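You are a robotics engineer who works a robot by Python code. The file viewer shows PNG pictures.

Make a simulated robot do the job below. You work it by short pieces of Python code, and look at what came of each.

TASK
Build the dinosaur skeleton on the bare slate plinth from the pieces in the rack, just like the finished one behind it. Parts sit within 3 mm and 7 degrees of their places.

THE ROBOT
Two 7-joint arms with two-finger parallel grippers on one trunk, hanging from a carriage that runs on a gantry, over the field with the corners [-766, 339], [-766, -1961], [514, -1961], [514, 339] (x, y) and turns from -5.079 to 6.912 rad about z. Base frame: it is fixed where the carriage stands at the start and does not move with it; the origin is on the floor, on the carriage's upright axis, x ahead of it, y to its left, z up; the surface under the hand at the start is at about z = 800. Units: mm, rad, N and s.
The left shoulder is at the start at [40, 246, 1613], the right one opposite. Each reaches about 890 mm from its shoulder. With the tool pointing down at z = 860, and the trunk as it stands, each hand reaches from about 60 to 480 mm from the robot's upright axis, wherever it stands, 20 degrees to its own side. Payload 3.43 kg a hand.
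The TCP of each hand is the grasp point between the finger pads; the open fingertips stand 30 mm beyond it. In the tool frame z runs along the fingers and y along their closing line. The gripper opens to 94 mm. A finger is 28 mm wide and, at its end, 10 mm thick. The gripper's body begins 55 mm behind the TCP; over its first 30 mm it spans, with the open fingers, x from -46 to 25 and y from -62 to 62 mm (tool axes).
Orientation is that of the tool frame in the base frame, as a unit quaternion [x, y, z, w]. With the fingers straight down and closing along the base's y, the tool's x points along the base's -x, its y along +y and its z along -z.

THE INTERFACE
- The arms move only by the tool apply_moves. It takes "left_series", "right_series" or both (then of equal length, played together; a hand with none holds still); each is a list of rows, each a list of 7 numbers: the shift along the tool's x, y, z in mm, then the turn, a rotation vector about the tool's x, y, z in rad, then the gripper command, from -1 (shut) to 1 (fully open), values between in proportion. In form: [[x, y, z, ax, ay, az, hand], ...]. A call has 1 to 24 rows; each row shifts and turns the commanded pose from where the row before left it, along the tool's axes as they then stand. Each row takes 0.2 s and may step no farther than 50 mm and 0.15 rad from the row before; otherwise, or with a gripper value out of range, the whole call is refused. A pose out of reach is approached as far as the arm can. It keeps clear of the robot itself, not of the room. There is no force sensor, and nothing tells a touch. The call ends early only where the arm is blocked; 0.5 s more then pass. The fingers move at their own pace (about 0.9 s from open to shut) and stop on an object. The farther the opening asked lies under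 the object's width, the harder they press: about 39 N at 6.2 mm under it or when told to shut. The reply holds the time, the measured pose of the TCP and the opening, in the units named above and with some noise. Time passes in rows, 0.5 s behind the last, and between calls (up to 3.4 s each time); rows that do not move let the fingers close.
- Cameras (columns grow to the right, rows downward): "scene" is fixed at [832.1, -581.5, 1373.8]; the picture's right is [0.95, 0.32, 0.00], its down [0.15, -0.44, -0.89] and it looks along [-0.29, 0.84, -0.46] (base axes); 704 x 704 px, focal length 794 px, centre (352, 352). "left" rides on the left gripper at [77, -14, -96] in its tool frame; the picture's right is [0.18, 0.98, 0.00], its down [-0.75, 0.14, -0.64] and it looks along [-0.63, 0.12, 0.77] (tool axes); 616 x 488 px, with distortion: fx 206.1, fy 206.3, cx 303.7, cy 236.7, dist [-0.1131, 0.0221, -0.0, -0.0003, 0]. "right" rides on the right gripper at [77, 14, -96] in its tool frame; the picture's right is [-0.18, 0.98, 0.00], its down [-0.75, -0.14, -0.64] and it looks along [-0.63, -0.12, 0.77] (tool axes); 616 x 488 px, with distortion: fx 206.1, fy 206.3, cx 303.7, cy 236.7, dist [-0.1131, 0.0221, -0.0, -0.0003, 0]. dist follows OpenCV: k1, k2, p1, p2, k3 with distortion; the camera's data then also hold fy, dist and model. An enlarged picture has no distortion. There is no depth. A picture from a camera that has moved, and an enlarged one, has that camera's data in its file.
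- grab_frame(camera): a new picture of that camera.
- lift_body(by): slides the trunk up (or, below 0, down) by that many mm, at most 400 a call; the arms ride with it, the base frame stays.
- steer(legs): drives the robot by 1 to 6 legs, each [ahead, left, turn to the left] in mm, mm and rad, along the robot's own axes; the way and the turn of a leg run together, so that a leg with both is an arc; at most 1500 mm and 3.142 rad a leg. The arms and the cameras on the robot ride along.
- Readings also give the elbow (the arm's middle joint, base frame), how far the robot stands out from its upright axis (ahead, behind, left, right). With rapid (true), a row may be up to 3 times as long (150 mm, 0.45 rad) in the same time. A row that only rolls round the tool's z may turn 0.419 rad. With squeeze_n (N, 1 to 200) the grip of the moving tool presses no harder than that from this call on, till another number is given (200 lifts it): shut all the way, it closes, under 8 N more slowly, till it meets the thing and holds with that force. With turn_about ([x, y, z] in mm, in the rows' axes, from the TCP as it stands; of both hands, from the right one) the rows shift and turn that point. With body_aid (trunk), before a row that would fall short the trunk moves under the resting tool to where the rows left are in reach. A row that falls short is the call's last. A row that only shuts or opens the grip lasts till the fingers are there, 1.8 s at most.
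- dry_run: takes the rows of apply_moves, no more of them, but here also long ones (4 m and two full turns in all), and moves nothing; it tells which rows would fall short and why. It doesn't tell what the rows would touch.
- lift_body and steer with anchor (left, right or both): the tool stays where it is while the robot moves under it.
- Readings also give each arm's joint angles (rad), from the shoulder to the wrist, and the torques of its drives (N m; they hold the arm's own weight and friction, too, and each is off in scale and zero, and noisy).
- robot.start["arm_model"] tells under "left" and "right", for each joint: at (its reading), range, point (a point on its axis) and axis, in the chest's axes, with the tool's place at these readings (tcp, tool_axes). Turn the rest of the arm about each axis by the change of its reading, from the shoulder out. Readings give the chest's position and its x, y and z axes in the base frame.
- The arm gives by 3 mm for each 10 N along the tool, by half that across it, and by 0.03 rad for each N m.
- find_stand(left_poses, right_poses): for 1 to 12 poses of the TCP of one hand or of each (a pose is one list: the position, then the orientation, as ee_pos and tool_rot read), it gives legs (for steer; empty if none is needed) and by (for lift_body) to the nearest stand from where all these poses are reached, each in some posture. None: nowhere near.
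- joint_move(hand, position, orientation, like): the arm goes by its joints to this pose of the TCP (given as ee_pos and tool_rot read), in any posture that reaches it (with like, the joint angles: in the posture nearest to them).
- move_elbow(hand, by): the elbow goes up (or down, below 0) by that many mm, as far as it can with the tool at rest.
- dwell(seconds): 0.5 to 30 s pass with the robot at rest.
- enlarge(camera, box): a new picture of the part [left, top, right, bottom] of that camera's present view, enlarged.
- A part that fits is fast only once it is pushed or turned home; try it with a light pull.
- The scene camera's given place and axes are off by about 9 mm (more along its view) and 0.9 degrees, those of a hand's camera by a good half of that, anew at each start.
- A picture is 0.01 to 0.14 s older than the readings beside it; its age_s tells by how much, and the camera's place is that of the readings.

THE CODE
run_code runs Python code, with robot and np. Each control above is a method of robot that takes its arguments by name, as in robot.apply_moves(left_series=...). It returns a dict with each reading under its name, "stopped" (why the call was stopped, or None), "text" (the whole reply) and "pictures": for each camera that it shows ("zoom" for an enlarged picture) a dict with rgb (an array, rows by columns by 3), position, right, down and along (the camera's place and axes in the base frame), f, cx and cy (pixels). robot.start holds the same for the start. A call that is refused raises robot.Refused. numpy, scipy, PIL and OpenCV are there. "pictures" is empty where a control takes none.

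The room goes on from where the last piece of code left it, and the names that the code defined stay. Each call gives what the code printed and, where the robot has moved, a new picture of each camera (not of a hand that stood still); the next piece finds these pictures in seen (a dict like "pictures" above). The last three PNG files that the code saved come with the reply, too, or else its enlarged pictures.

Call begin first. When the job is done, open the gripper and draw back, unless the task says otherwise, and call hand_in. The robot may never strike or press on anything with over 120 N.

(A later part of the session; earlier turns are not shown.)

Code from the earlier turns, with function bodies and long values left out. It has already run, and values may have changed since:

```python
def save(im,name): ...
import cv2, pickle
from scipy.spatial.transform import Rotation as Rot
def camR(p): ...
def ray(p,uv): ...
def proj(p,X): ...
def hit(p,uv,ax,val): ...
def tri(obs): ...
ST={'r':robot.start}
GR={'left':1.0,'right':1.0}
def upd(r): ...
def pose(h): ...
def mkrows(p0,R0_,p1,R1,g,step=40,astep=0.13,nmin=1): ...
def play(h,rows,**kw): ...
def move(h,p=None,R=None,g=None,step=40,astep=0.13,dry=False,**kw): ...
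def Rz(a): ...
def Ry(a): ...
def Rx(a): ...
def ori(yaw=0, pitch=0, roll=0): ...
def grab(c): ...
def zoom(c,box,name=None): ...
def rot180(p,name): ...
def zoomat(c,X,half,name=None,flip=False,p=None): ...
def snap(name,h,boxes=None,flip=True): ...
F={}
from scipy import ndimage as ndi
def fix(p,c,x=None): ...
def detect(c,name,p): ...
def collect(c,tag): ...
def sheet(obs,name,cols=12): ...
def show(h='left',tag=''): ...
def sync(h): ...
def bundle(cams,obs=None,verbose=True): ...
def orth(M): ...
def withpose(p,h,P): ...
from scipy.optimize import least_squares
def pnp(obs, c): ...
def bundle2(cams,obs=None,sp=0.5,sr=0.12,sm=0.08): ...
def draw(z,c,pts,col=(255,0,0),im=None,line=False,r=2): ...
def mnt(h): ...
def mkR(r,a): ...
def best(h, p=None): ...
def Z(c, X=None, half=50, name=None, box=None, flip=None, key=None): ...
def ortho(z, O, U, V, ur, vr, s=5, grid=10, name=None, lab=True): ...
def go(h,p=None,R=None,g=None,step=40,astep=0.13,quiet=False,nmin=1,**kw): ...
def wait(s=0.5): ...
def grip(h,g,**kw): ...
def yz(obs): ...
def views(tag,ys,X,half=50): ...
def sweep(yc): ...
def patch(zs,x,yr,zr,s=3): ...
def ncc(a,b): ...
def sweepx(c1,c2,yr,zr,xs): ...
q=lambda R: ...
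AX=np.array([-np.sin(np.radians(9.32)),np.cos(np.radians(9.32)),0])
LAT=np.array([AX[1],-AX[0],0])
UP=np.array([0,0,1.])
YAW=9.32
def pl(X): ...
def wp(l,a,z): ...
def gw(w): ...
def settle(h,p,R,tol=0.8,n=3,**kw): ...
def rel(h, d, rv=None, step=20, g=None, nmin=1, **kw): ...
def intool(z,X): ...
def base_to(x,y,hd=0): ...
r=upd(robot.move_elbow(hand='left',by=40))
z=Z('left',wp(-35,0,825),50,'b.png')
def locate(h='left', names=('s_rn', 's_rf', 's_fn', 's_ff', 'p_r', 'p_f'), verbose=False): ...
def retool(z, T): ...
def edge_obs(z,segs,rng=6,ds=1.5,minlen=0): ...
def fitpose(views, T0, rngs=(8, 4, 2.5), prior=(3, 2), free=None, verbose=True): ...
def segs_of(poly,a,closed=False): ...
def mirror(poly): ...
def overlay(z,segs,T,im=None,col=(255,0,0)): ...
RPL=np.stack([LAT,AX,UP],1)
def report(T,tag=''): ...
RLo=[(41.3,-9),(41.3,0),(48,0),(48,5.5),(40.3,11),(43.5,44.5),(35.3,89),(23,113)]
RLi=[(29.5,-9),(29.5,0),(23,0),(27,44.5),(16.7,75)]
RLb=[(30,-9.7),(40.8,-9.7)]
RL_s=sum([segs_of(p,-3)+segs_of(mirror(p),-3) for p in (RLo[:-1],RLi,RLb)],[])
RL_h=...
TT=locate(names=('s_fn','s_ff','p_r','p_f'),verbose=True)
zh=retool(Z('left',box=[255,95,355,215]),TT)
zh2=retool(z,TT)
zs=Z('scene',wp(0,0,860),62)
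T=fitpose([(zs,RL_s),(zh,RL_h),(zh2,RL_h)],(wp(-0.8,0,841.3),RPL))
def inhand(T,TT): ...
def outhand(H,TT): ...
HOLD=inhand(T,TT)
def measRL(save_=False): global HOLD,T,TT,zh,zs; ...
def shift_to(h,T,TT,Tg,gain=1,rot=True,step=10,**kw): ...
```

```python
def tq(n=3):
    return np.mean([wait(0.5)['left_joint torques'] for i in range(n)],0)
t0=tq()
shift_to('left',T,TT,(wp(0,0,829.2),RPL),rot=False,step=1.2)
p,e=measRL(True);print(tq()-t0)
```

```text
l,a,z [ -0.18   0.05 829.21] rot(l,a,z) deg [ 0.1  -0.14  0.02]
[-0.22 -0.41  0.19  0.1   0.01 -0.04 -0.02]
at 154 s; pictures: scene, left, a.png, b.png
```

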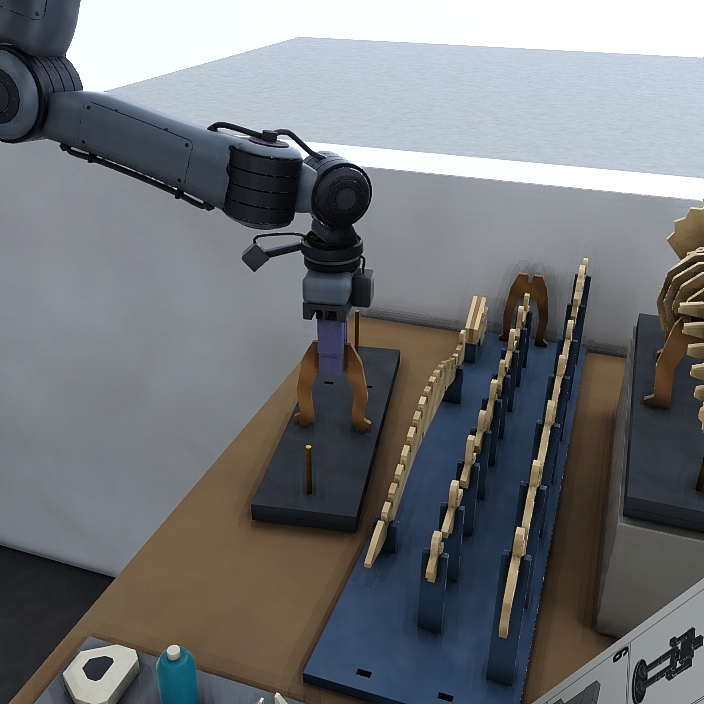

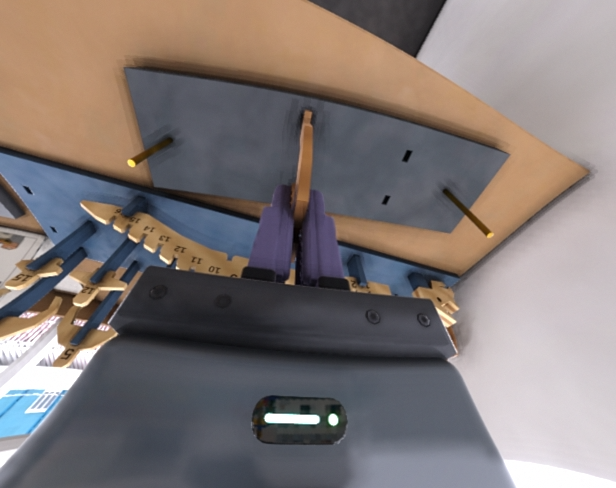

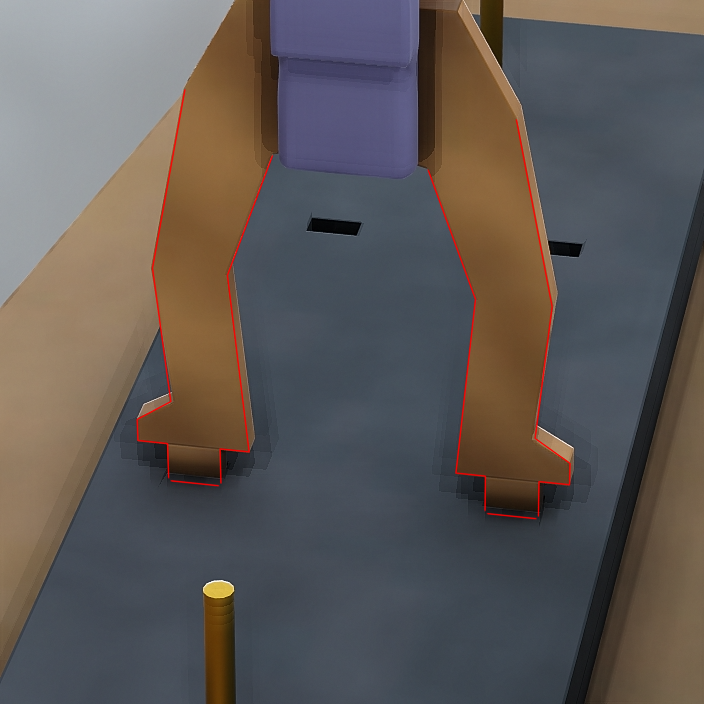

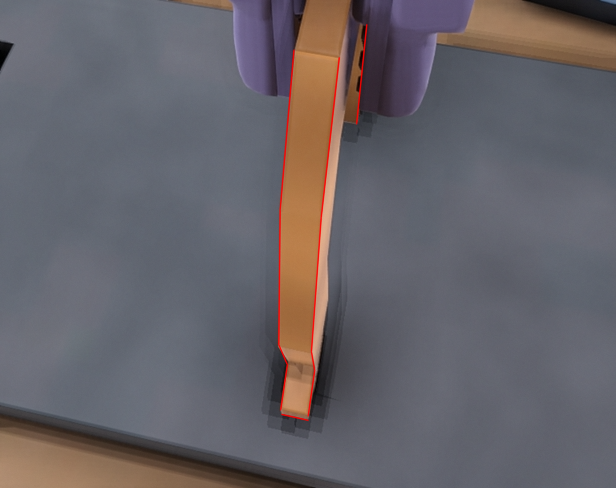

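```python
RL_s=sum([segs_of(p,-3)+segs_of(mirror(p),-3) for p in (RLo[2:-1],RLi[2:])],[])
rel('left',[0,0,-6],step=1.5);wait()
p,e=measRL();print(tq()-t0,HOLD[0])
rel('left',[0,0,-4],step=1.5);wait()
p,e=measRL(True);print(tq()-t0,HOLD[0])
```

```text
l,a,z [ -0.05   0.13 823.6 ] rot(l,a,z) deg [ 0.29 -0.29 -0.  ]
[-0.17 -0.34 -0.25 -0.09  0.02 -0.03  0.  ] [  1.53  -0.1  108.95]
 l,a,z [ -0.05   0.25 822.28] rot(l,a,z) deg [-0.03 -0.12  0.17]
[-1.73 -0.44  0.23 -2.27 -0.07  0.16 -0.  ] [  1.48  -0.2  109.1 ]
at 160 s; pictures: scene, left, a.png, b.png
```

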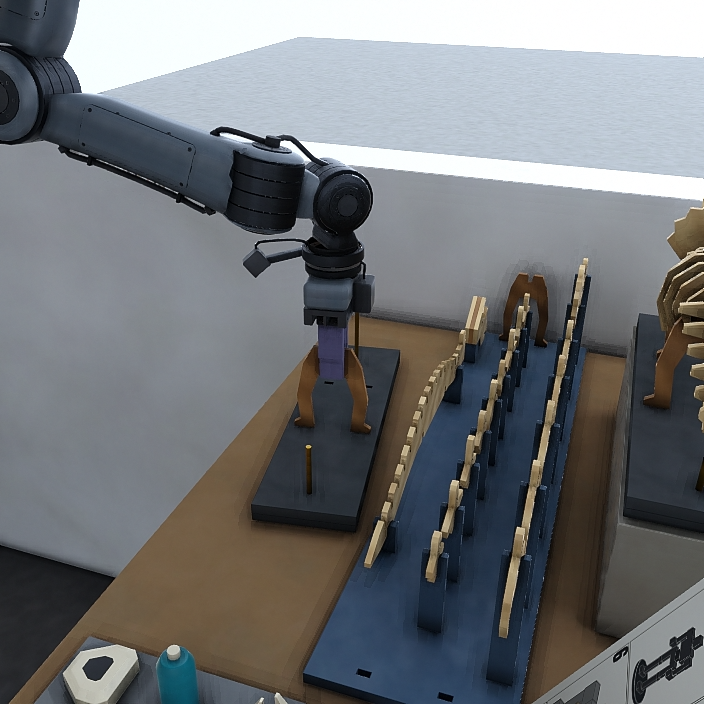

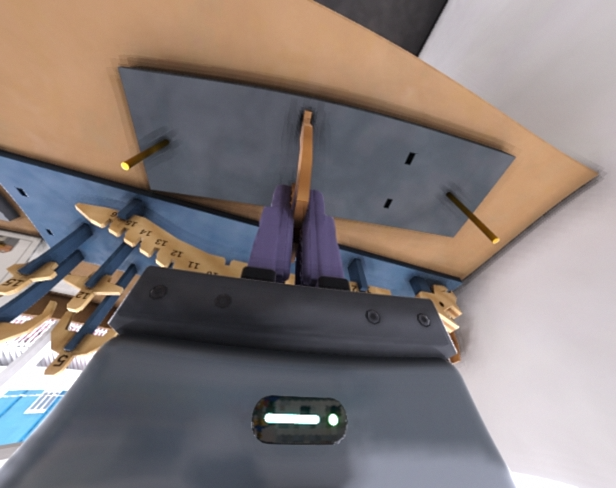

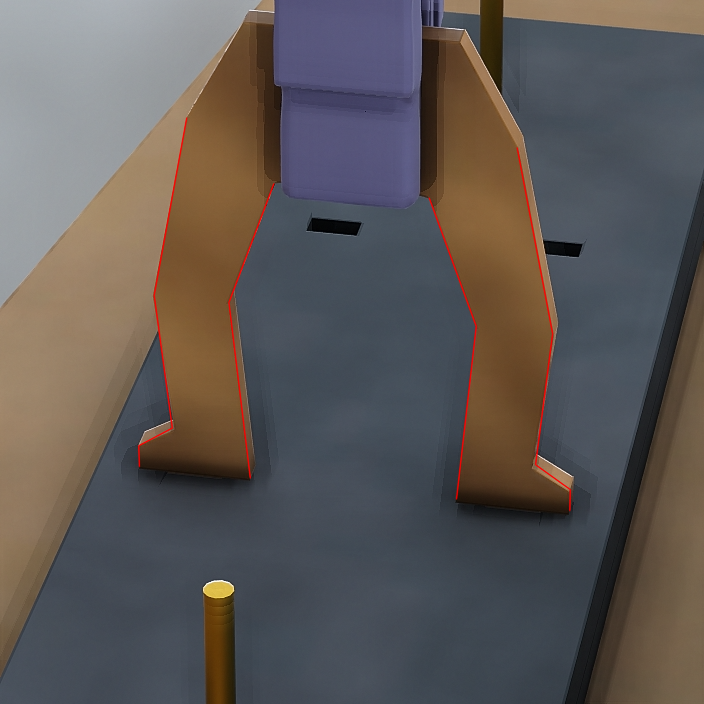

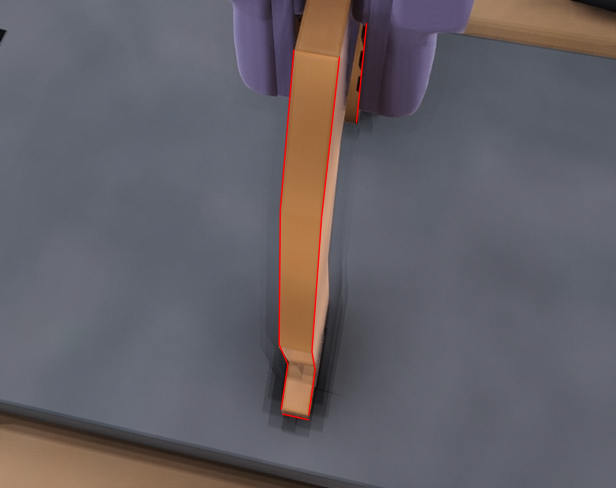

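```python
rel('left',[0,0,-4],step=1.5);wait()
p,e=measRL();print(tq()-t0,HOLD[0])
Z('scene',wp(0,0,825),50,'c.png')
rel('left',[0,0,6.5],step=1.5);wait()
p,e=measRL();print(tq()-t0,HOLD[0])
rel('left',[0,0,1.5],step=1.5);wait()
p,e=measRL(True);print(tq()-t0,HOLD[0])
```

```text
l,a,z [  0.03   0.25 822.26] rot(l,a,z) deg [-0.09 -0.11  0.14]
[-2.67  0.09  0.47 -4.91 -0.3   0.63  0.01] [  1.57  -0.18 109.02]
 l,a,z [ -0.02   0.19 822.31] rot(l,a,z) deg [ 0.08 -0.18  0.  ]
[-1.7  -0.62  0.06 -1.14  0.11 -0.24  0.01] [  1.54  -0.1  109.  ]
 l,a,z [ -0.04   0.08 822.4 ] rot(l,a,z) deg [ 0.12 -0.15 -0.03]
[ 0.19 -0.06 -0.22 -0.13 -0.01 -0.06  0.  ] [  1.5   -0.05 109.04]
at 168 s; pictures: scene, c.png, a.png, b.png
```

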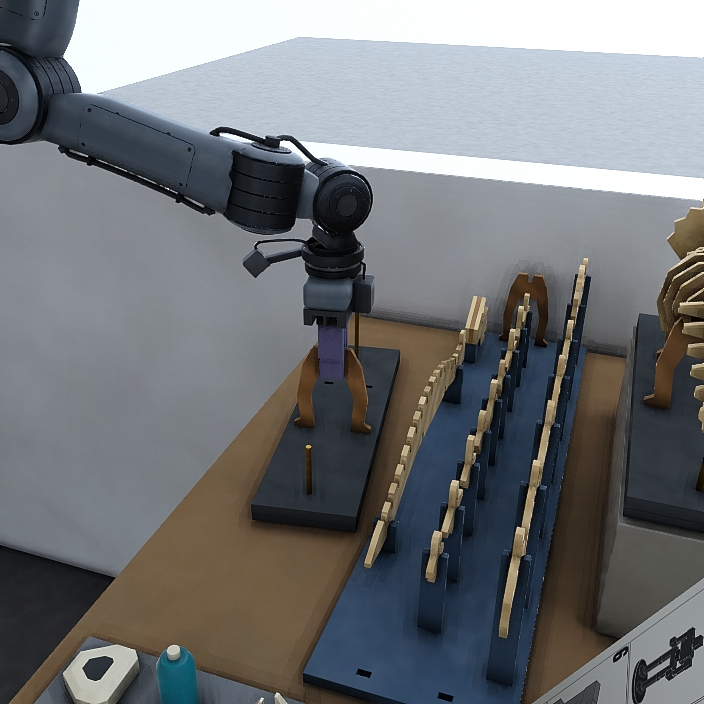

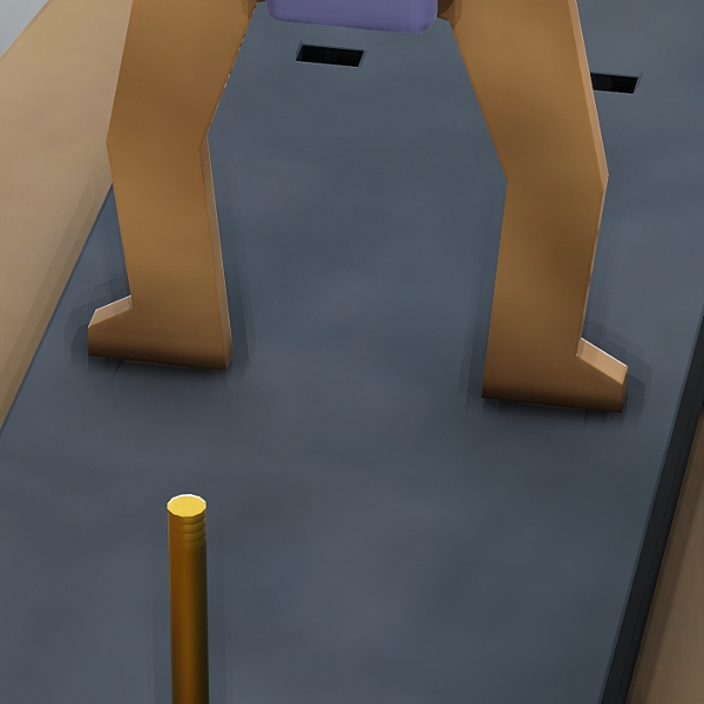

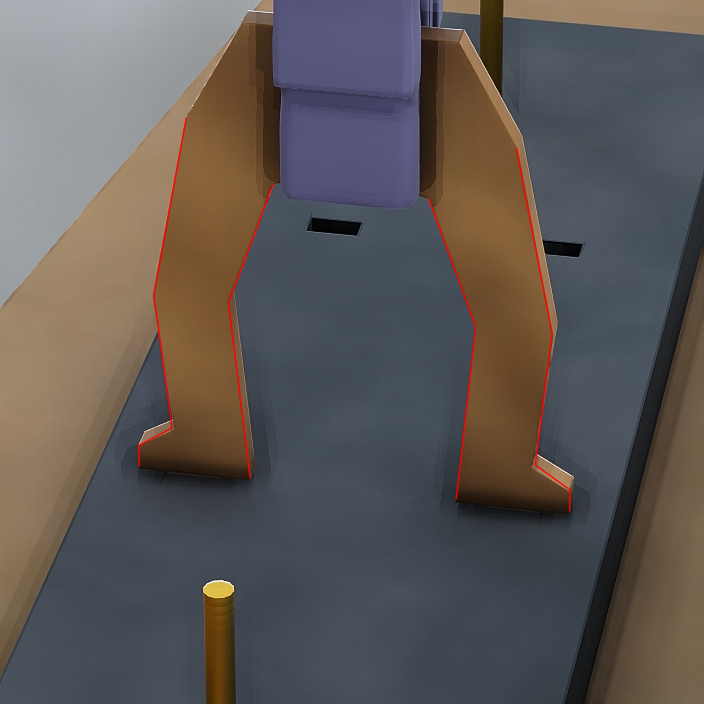

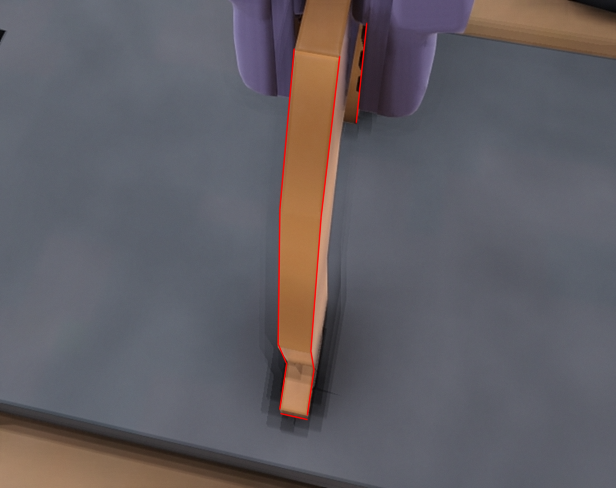

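```python
rel('left',[0,0,1.5],step=1.5);wait()
p,e=measRL();print(tq()-t0,HOLD[0])
rel('left',[0,0,-3.5],step=1.5);wait()
p,e=measRL();print(tq()-t0,HOLD[0])
save(np.zeros((8,8,3),np.uint8),'a.png')
```

```text
l,a,z [ -0.14   0.61 824.1 ] rot(l,a,z) deg [ 0.21 -0.12  0.45]
[ 0.07  0.06 -0.3  -0.07  0.02 -0.03  0.01] [  1.49   0.49 109.28]
 l,a,z [  0.01  -0.04 822.36] rot(l,a,z) deg [ 0.04 -0.1   0.02]
[-0.2  -0.08 -0.16 -0.76 -0.1   0.13 -0.01] [  1.59  -0.08 109.1 ]
at 174 s; pictures: scene, a.png
```

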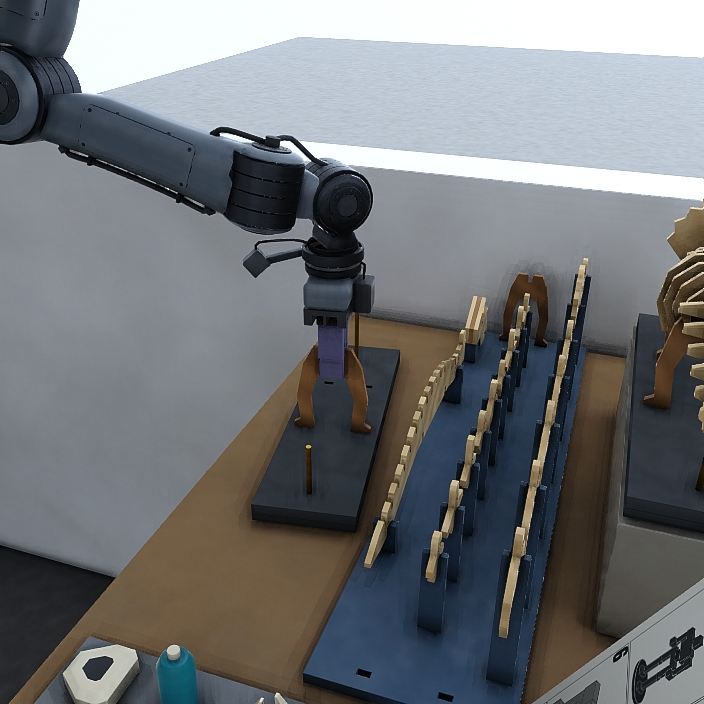

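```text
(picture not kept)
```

```python
a=Z('scene',box=[630,365,690,425]);b=Z('scene',box=[330,395,390,455])
save(np.hstack([cv2.resize(a['rgb'],(500,500)),cv2.resize(b['rgb'],(500,500))]),'a.png')
```

```text
at 174 s; pictures: a.png
```

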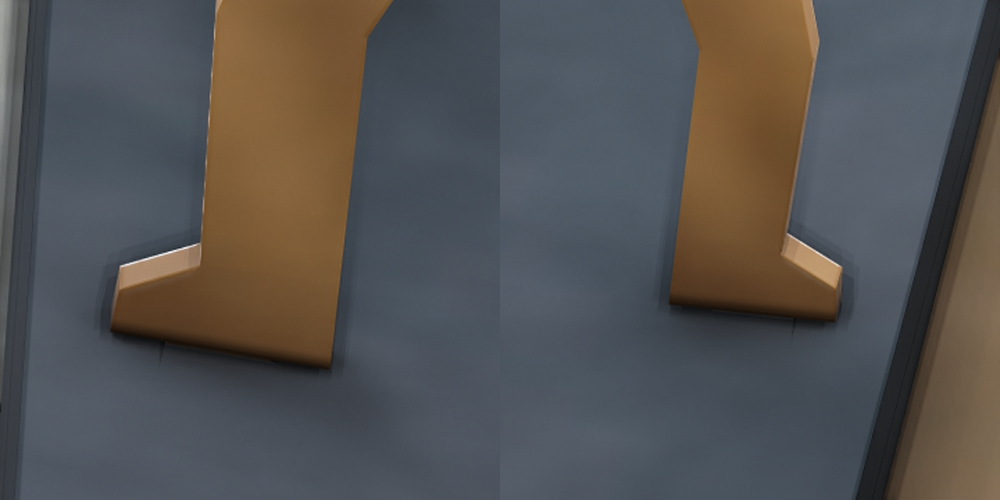

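```python
grip('left',gw(26));wait()
rel('left',[0,0,60],step=15)
go('left',wp(20,80,1060),ori(50,0))
base_to(300,40)
go('left',[680,450,1060],ori(90,7),g=gw(74))
settle('left',[722,520,1010],ori(90,7));print(ST['r']['left_elbow'])
k=36.6/48
FLo=[(32.9,-9),(32.9,0)]+[(l*k,h) for l,h in RLo[2:]]
FLi=[(21.1,-9),(21.1,0)]+[(l*k,h) for l,h in RLi[2:]]
FLb=[(21.6,-9.7),(32.4,-9.7)]
FL_top=[(17.5,113),(5.5,113)]
FL_s=sum([segs_of(p,-3)+segs_of(mirror(p),-3) for p in (FLo[2:],FLi[2:],FL_top)],[])
zh=Z('left',[722,540,880],50,'a.png');zs=Z('scene',[722,540,890],70,'b.png')
```

```text
left at [ 541.97  290.23 1061.15] err [-0.87  1.52  1.15] rot [-0.2   0.11  0.05] w 26.3
base [299.3, 39.7, 1535.0] [294.4, 36.0, -0.006]
left at [ 680.65  449.97 1058.  ] err [ 0.65 -0.03 -2.  ] rot [ 0.07  0.19 -0.26] w 73.9
settled [ 721.28  520.03 1010.31] err [-0.72  0.03  0.31] rot [ 0.09 -0.28  0.18] n 2
[422.5, 346.7, 1209.5]
at 185 s; pictures: scene, right, left, a.png, b.png
```

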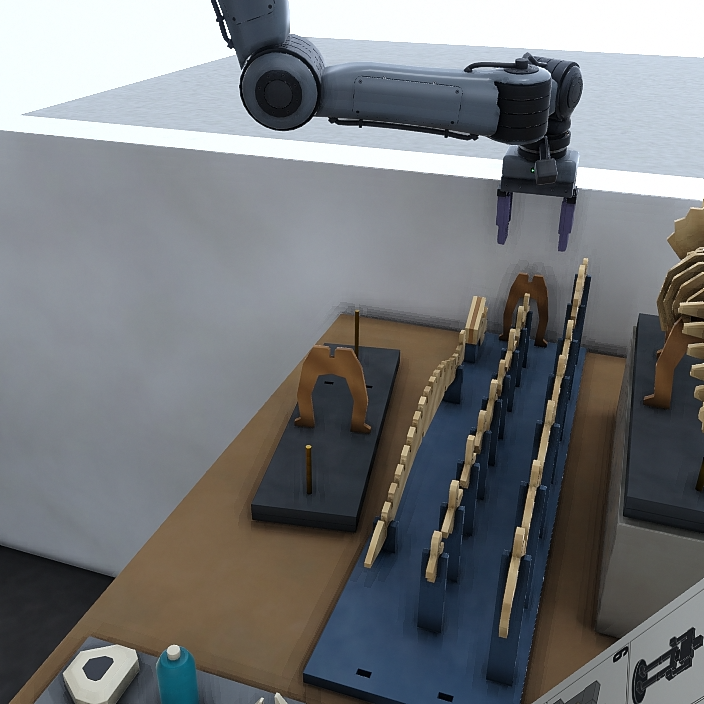

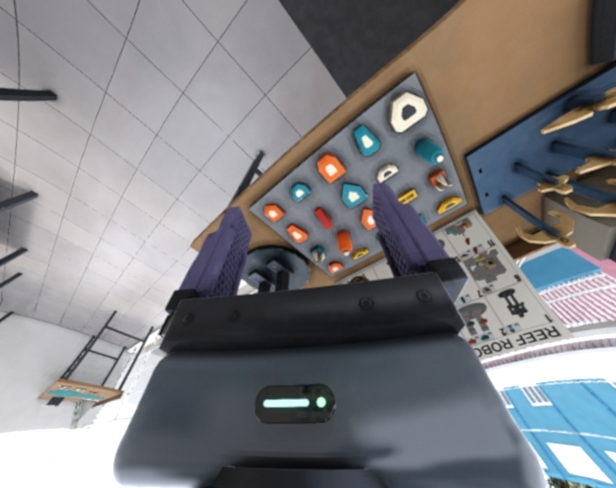

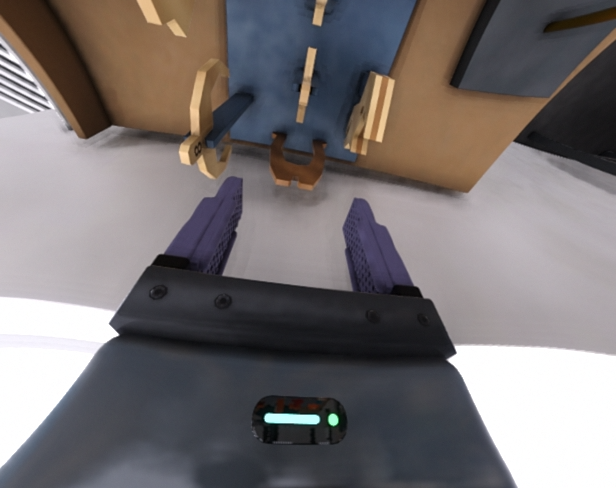

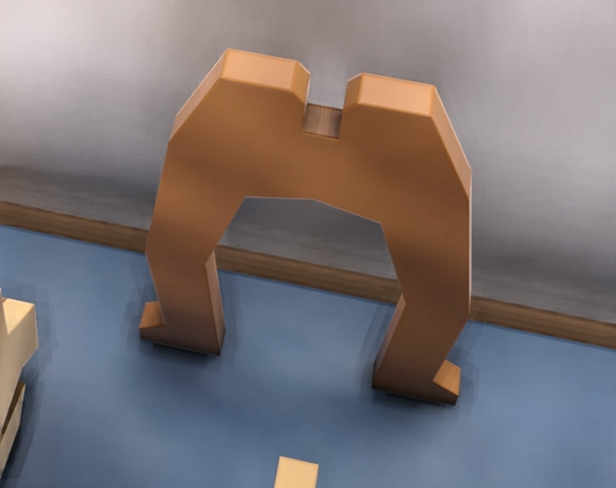

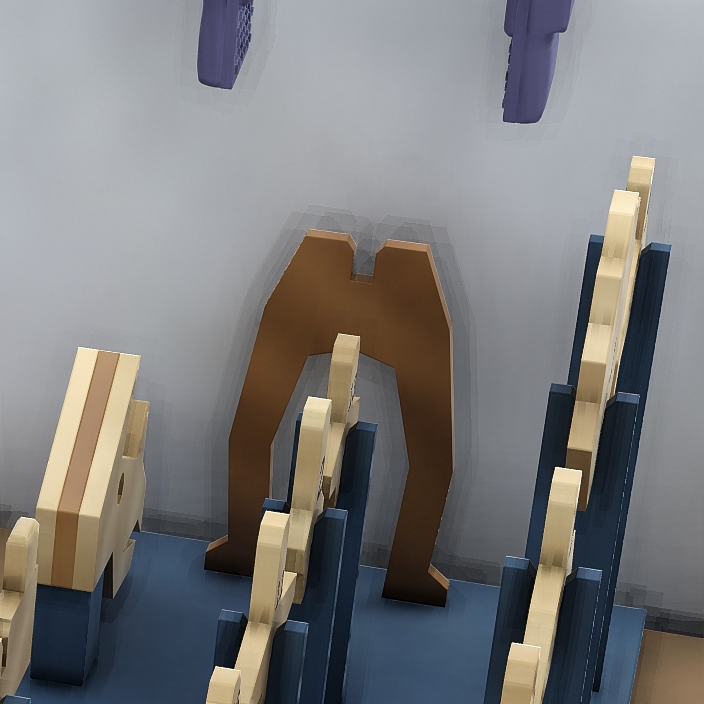

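```python
T=fitpose([(zs,FL_s),(zh,FL_s)],(np.array([722,543,812.5]),np.eye(3)),rngs=(10,6,3))
print(T[0],np.degrees(Rot.from_matrix(T[1]).as_rotvec()))
FLT=T
R7=ori(90,7)
knee=T[0]+T[1]@np.array([0,0,44.5])
tcp=knee-R7@np.array([-3,0,23.5]);print('grasp tcp',tcp)
go('left',tcp+[0,0,50],R7,step=15);wait()
a=Z('scene',[722,530,950],110)
save(np.hstack([a['rgb'],overlay(zs,FL_s,T)]),'a.png');print(ST['r']['left_elbow'])
```

```text
fit n [249, 72] med px 0.31
[721.62 543.74 811.83] [0.02 0.01 0.93]
grasp tcp [721.62 537.89 879.29]
left at [723.14 537.83 930.01] err [ 1.51 -0.05  0.72] rot [-0.25  0.22  0.13] w 73.9
[455.7, 316.4, 1216.8]
at 188 s; pictures: scene, left, a.png
```

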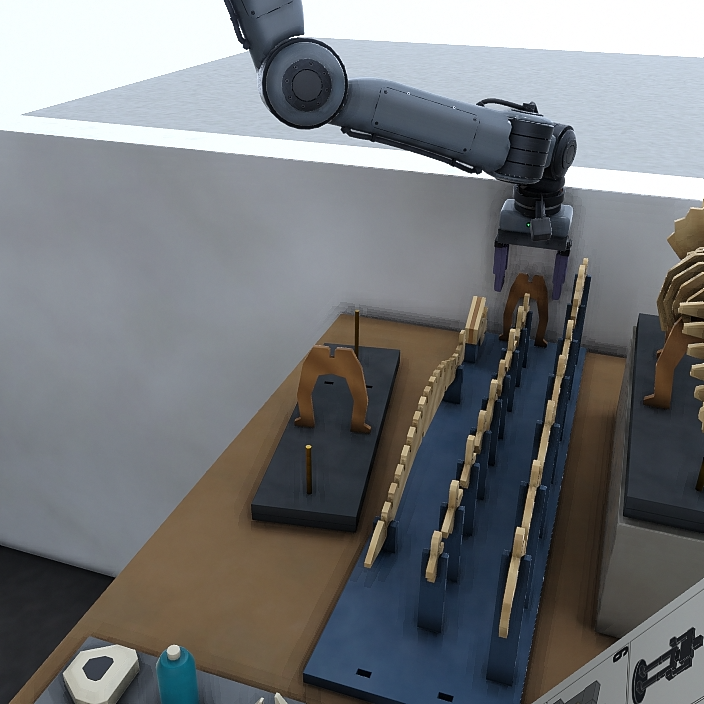

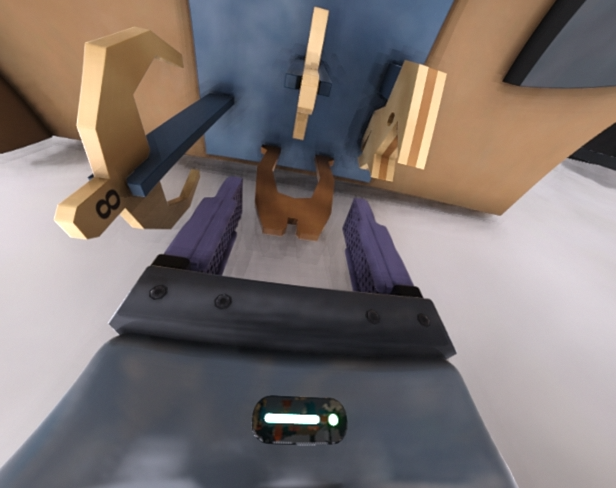

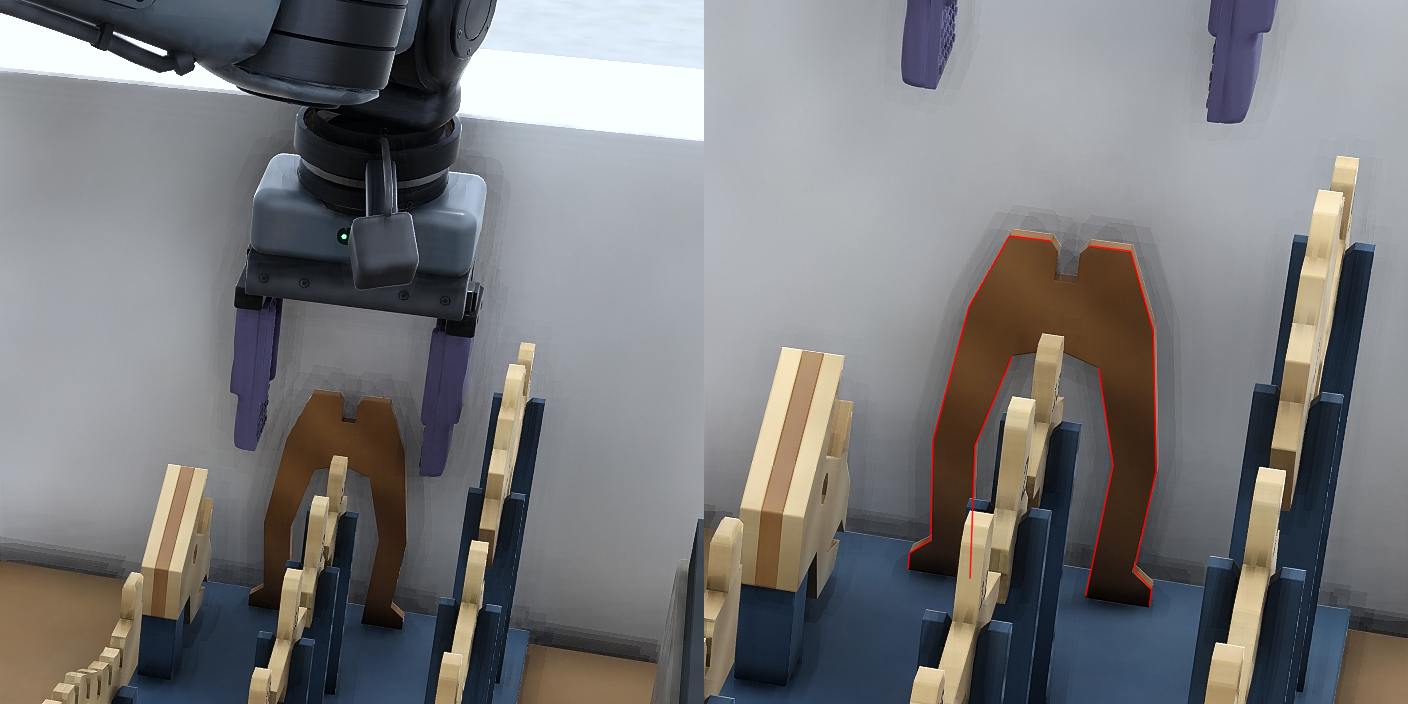

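```python
def fitFL(T0,zs=None,prior=(3,2)):
    zh=Z('left',T0[0]+T0[1]@[0,0,65],75)
    T=fitpose([(zh,FL_s)]+([(zs,FL_s)] if zs else []),T0,rngs=(12,6,3),prior=prior);return T,zh
T,zh=fitFL(FLT,prior=(3,3,3,.2,.2,.3));print(T[0],zh['tcp'][0])
knee=T[0]+T[1]@np.array([0,0,44.5]);d=knee-R7@np.array([-3,0,23.5])-zh['tcp'][0];print(d)
rel('left',d+[0,0,0.5],step=8);wait()
T,zh=fitFL(FLT,prior=(3,3,3,.2,.2,.3));print('knee in tool',intool(zh,T[0]+T[1]@np.array([0,0,44.5])),zh['tcp'][0])
save(overlay(zh,FL_s,T),'b.png');a=Z('scene',[722,530,910],80,'a.png')
```

```text
fit n [145] med px 0.32
[722.98 540.45 820.01] [722.89 537.65 930.08]
[  0.31  -4.62 -42.64]
fit n [71] med px 0.47
knee in tool [-7.56  0.78 32.69] [723.88 530.6  888.19]
at 190 s; pictures: scene, left, b.png, a.png
```

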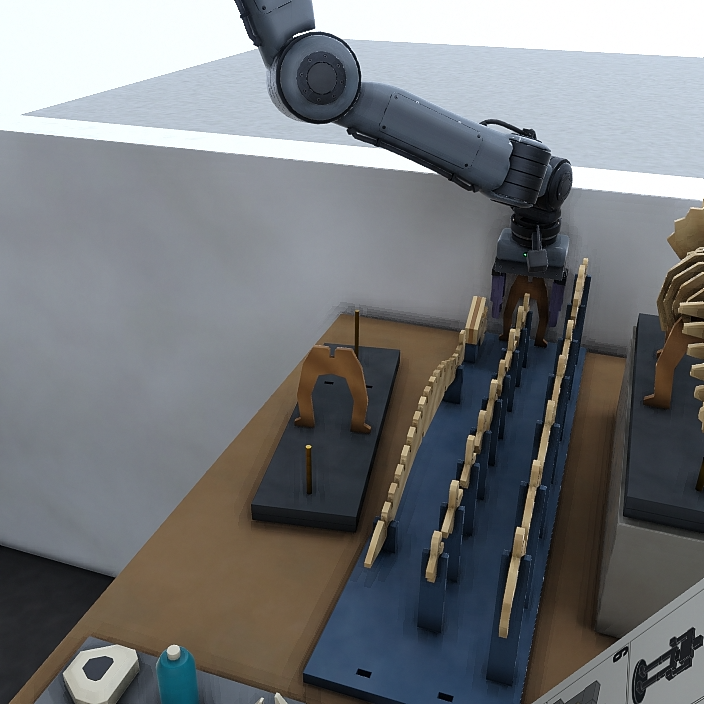

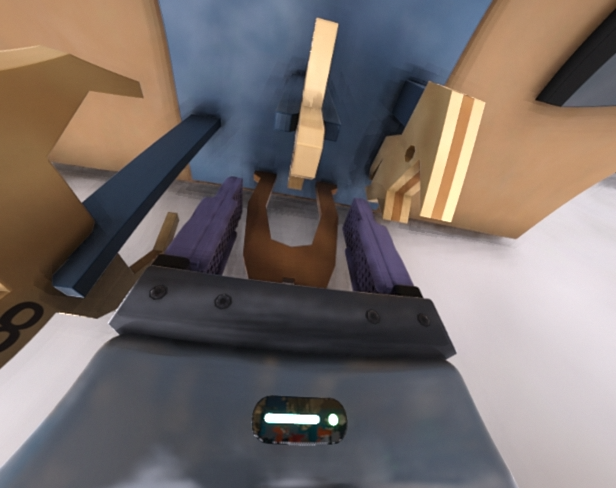

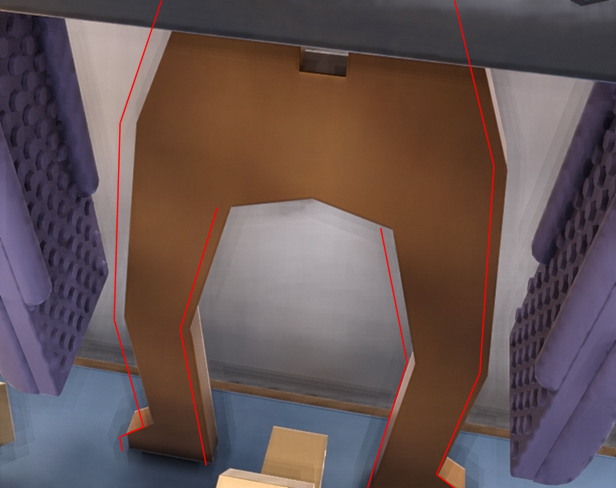

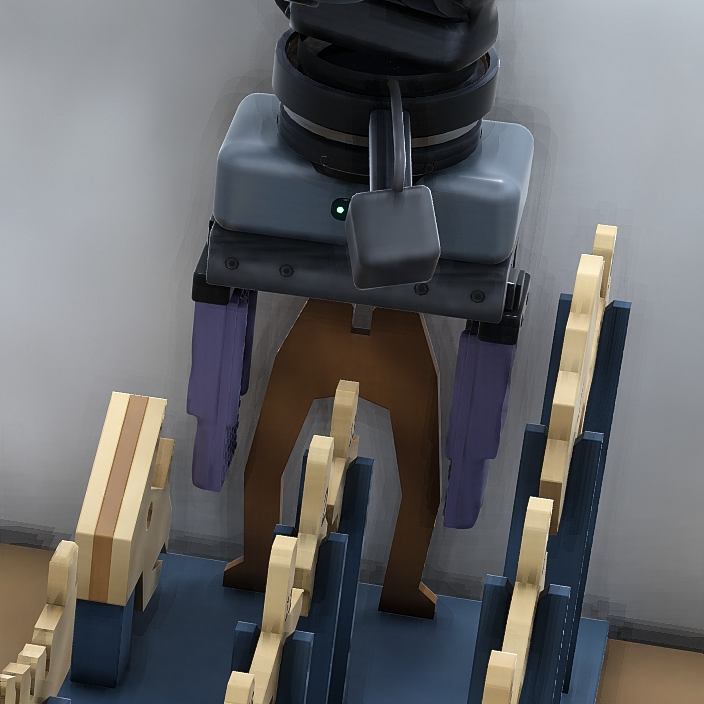

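```python
go('left',[723.3,537.9,880],R7,step=4);wait()
zh=Z('left',FLT[0]+[0,0,55],75)
for dx in (0,1.5):
    T=fitpose([(zh,FL_s)],(FLT[0]+[dx,0,0],np.eye(3)),rngs=(12,6,3),prior=(3,.5,.5,.1,.1,.2))
    print(T[0],'knee in tool',intool(zh,T[0]+T[1]@np.array([0,0,44.5])),zh['tcp'][0])
save(overlay(zh,FL_s,T),'b.png');a=Z('scene',[722,530,880],60,'a.png')
```

```text
left at [722.47 539.41 880.59] err [-0.83  1.51  0.59] rot [-0.03 -0.16 -0.32] w 73.9
fit n [69] med px 0.49
[722.78 542.72 813.97] knee in tool [-0.73 -0.14 22.47] [722.53 539.26 880.69]
fit n [229] med px 0.13
[724.24 544.4  811.6 ] knee in tool [-1.6  -1.61 24.98] [722.53 539.26 880.69]
at 191 s; pictures: scene, left, b.png, a.png
```

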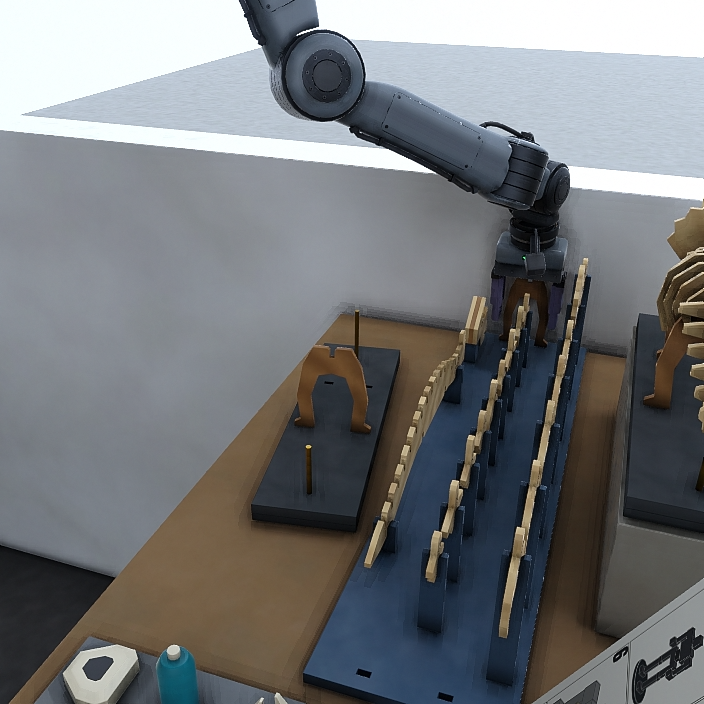

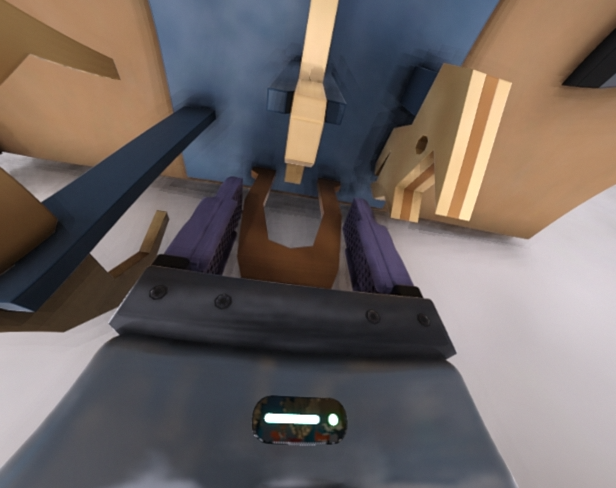

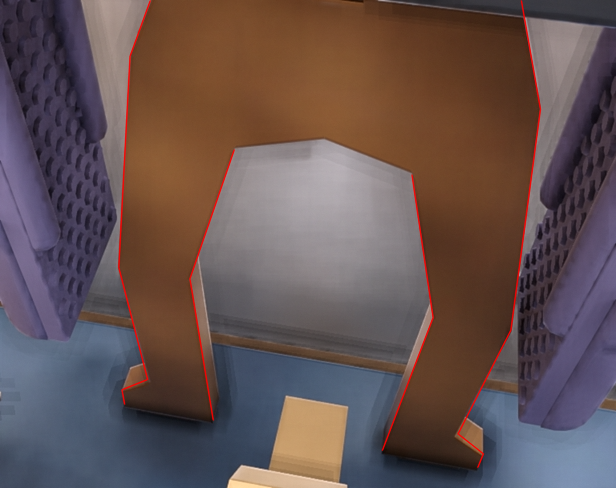

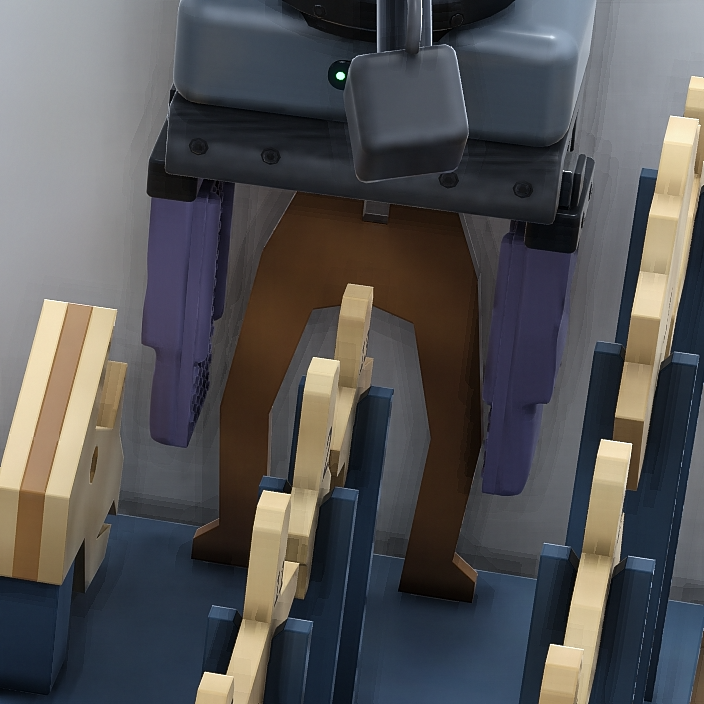

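```python
rel('left',[1.6,0,-2.5],step=2);wait()
zh=Z('left',FLT[0]+[0,0,55],75)
T=fitpose([(zh,FL_s)],T,rngs=(12,6,3),prior=(3,.5,.5,.1,.1,.2));print('knee in tool',intool(zh,T[0]+T[1]@np.array([0,0,44.5])))
t0=tq(2)
print(grip('left',-1,squeeze_n=45));wait();print(ST['r']['left_width'],tq(2)-t0)
rel('left',[0,0,7],step=2);wait();print(best('left')[0],ST['r']['left_width'],tq(2)-t0)
rel('left',[0,0,18],step=4);wait();print(best('left')[0],ST['r']['left_width'],tq(2)-t0)
zh=Z('left',FLT[0]+[0,0,70],75,'b.png');a=Z('scene',[722,530,880],60,'a.png')
```

```text
fit n [224] med px 0.18
knee in tool [-2.15 -0.15 22.58]
66.0
66.0 [-0.06  0.04 -0.12 -0.15 -0.01  0.02 -0.04]
[724.31 539.19 884.77] 66.0 [ 0.86  0.33 -0.27  0.56 -0.23  0.15 -0.01]
[723.23 537.89 902.13] 66.0 [-0.23  0.02  0.15  0.44 -0.05 -0.01 -0.03]
at 202 s; pictures: scene, left, b.png, a.png
```

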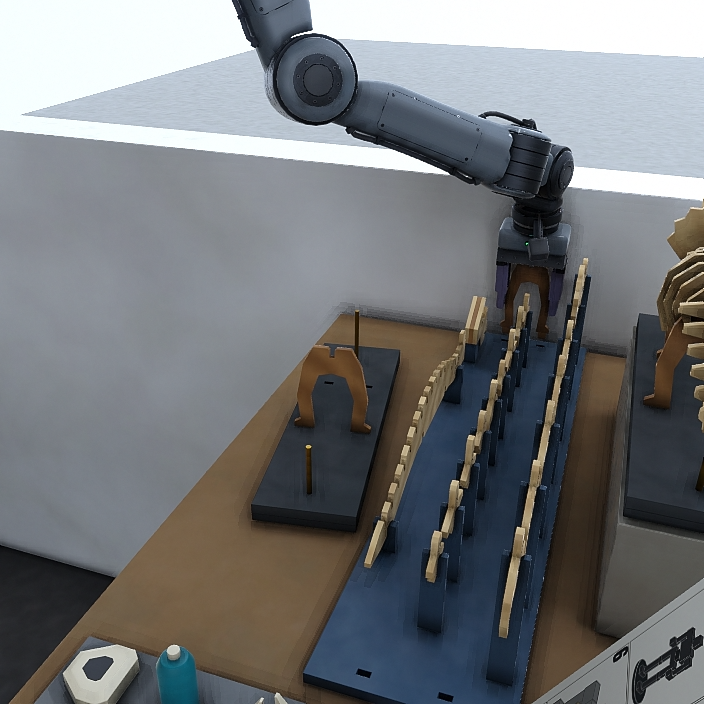

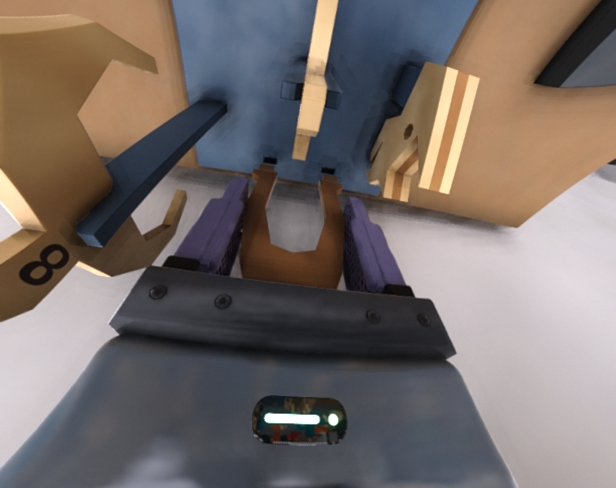

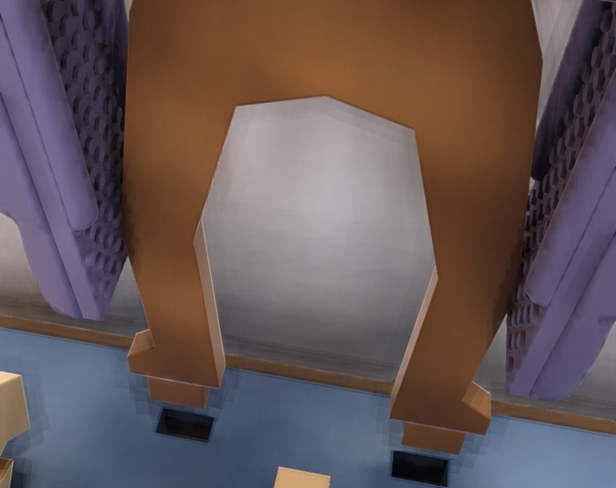

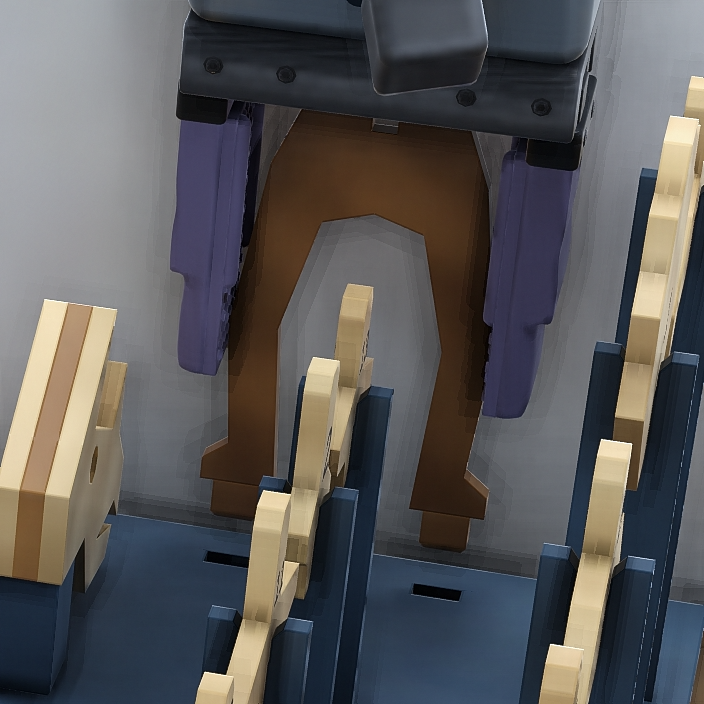

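```python
FL_all=sum([segs_of(p,-3)+segs_of(mirror(p),-3) for p in (FLo[:-1],FLi,FLb)],[])+segs_of([(-12.7,75.3),(0,79),(12.7,75.3)],-3)
HOLD=inhand((T[0]+[0,0,0],T[1]),zh['tcp']);HOLD=(np.array([-2.15,0,22.58])+R7.T@np.array([0,0,-44.5]),R7.T)
T=fitpose([(zh,FL_all)],outhand(HOLD,zh['tcp']),rngs=(12,6,3),prior=(1,1,1,2,.5,.5));HOLD=inhand(T,zh['tcp']);print(HOLD[0],np.degrees(Rot.from_matrix(T[1]).as_rotvec()))
rel('left',[0,-10,140],step=30)
def toolfor(H,Tg): R=Tg[1]@H[1].T; return Tg[0]-R@H[0],R
P,R=toolfor(HOLD,(wp(0,109.2,843),RPL));print(P)
go('left',[P[0],P[1],1042],R)
base_to(270,0)
go('left',[P[0],P[1],1000],R)
settle('left',P,R,step=20)
zh=Z('left',wp(0,109.2,850),70,'b.png');zs=Z('scene',wp(0,109.2,860),55,'a.png')
```

```text
fit n [276] med px 0.38
[ 3.   -0.1  66.61] [ 0.26 -0.18  0.16]
[519.15 309.57 909.5 ]
left at [ 521.82  309.03 1039.85] err [ 2.67 -0.54 -2.15] rot [ 0.42 -0.25  0.01] w 66.0
base [270.9, -2.8, 1534.5] [270.3, -0.5, -0.004]
left at [ 521.01  311.9  1002.08] err [1.85 2.33 2.08] rot [-0.02 -0.05  0.02] w 66.0
settled [520.24 309.91 910.24] err [1.09 0.33 0.73] rot [-0.01 -0.03  0.03] n 2
at 212 s; pictures: scene, right, left, b.png, a.png
```

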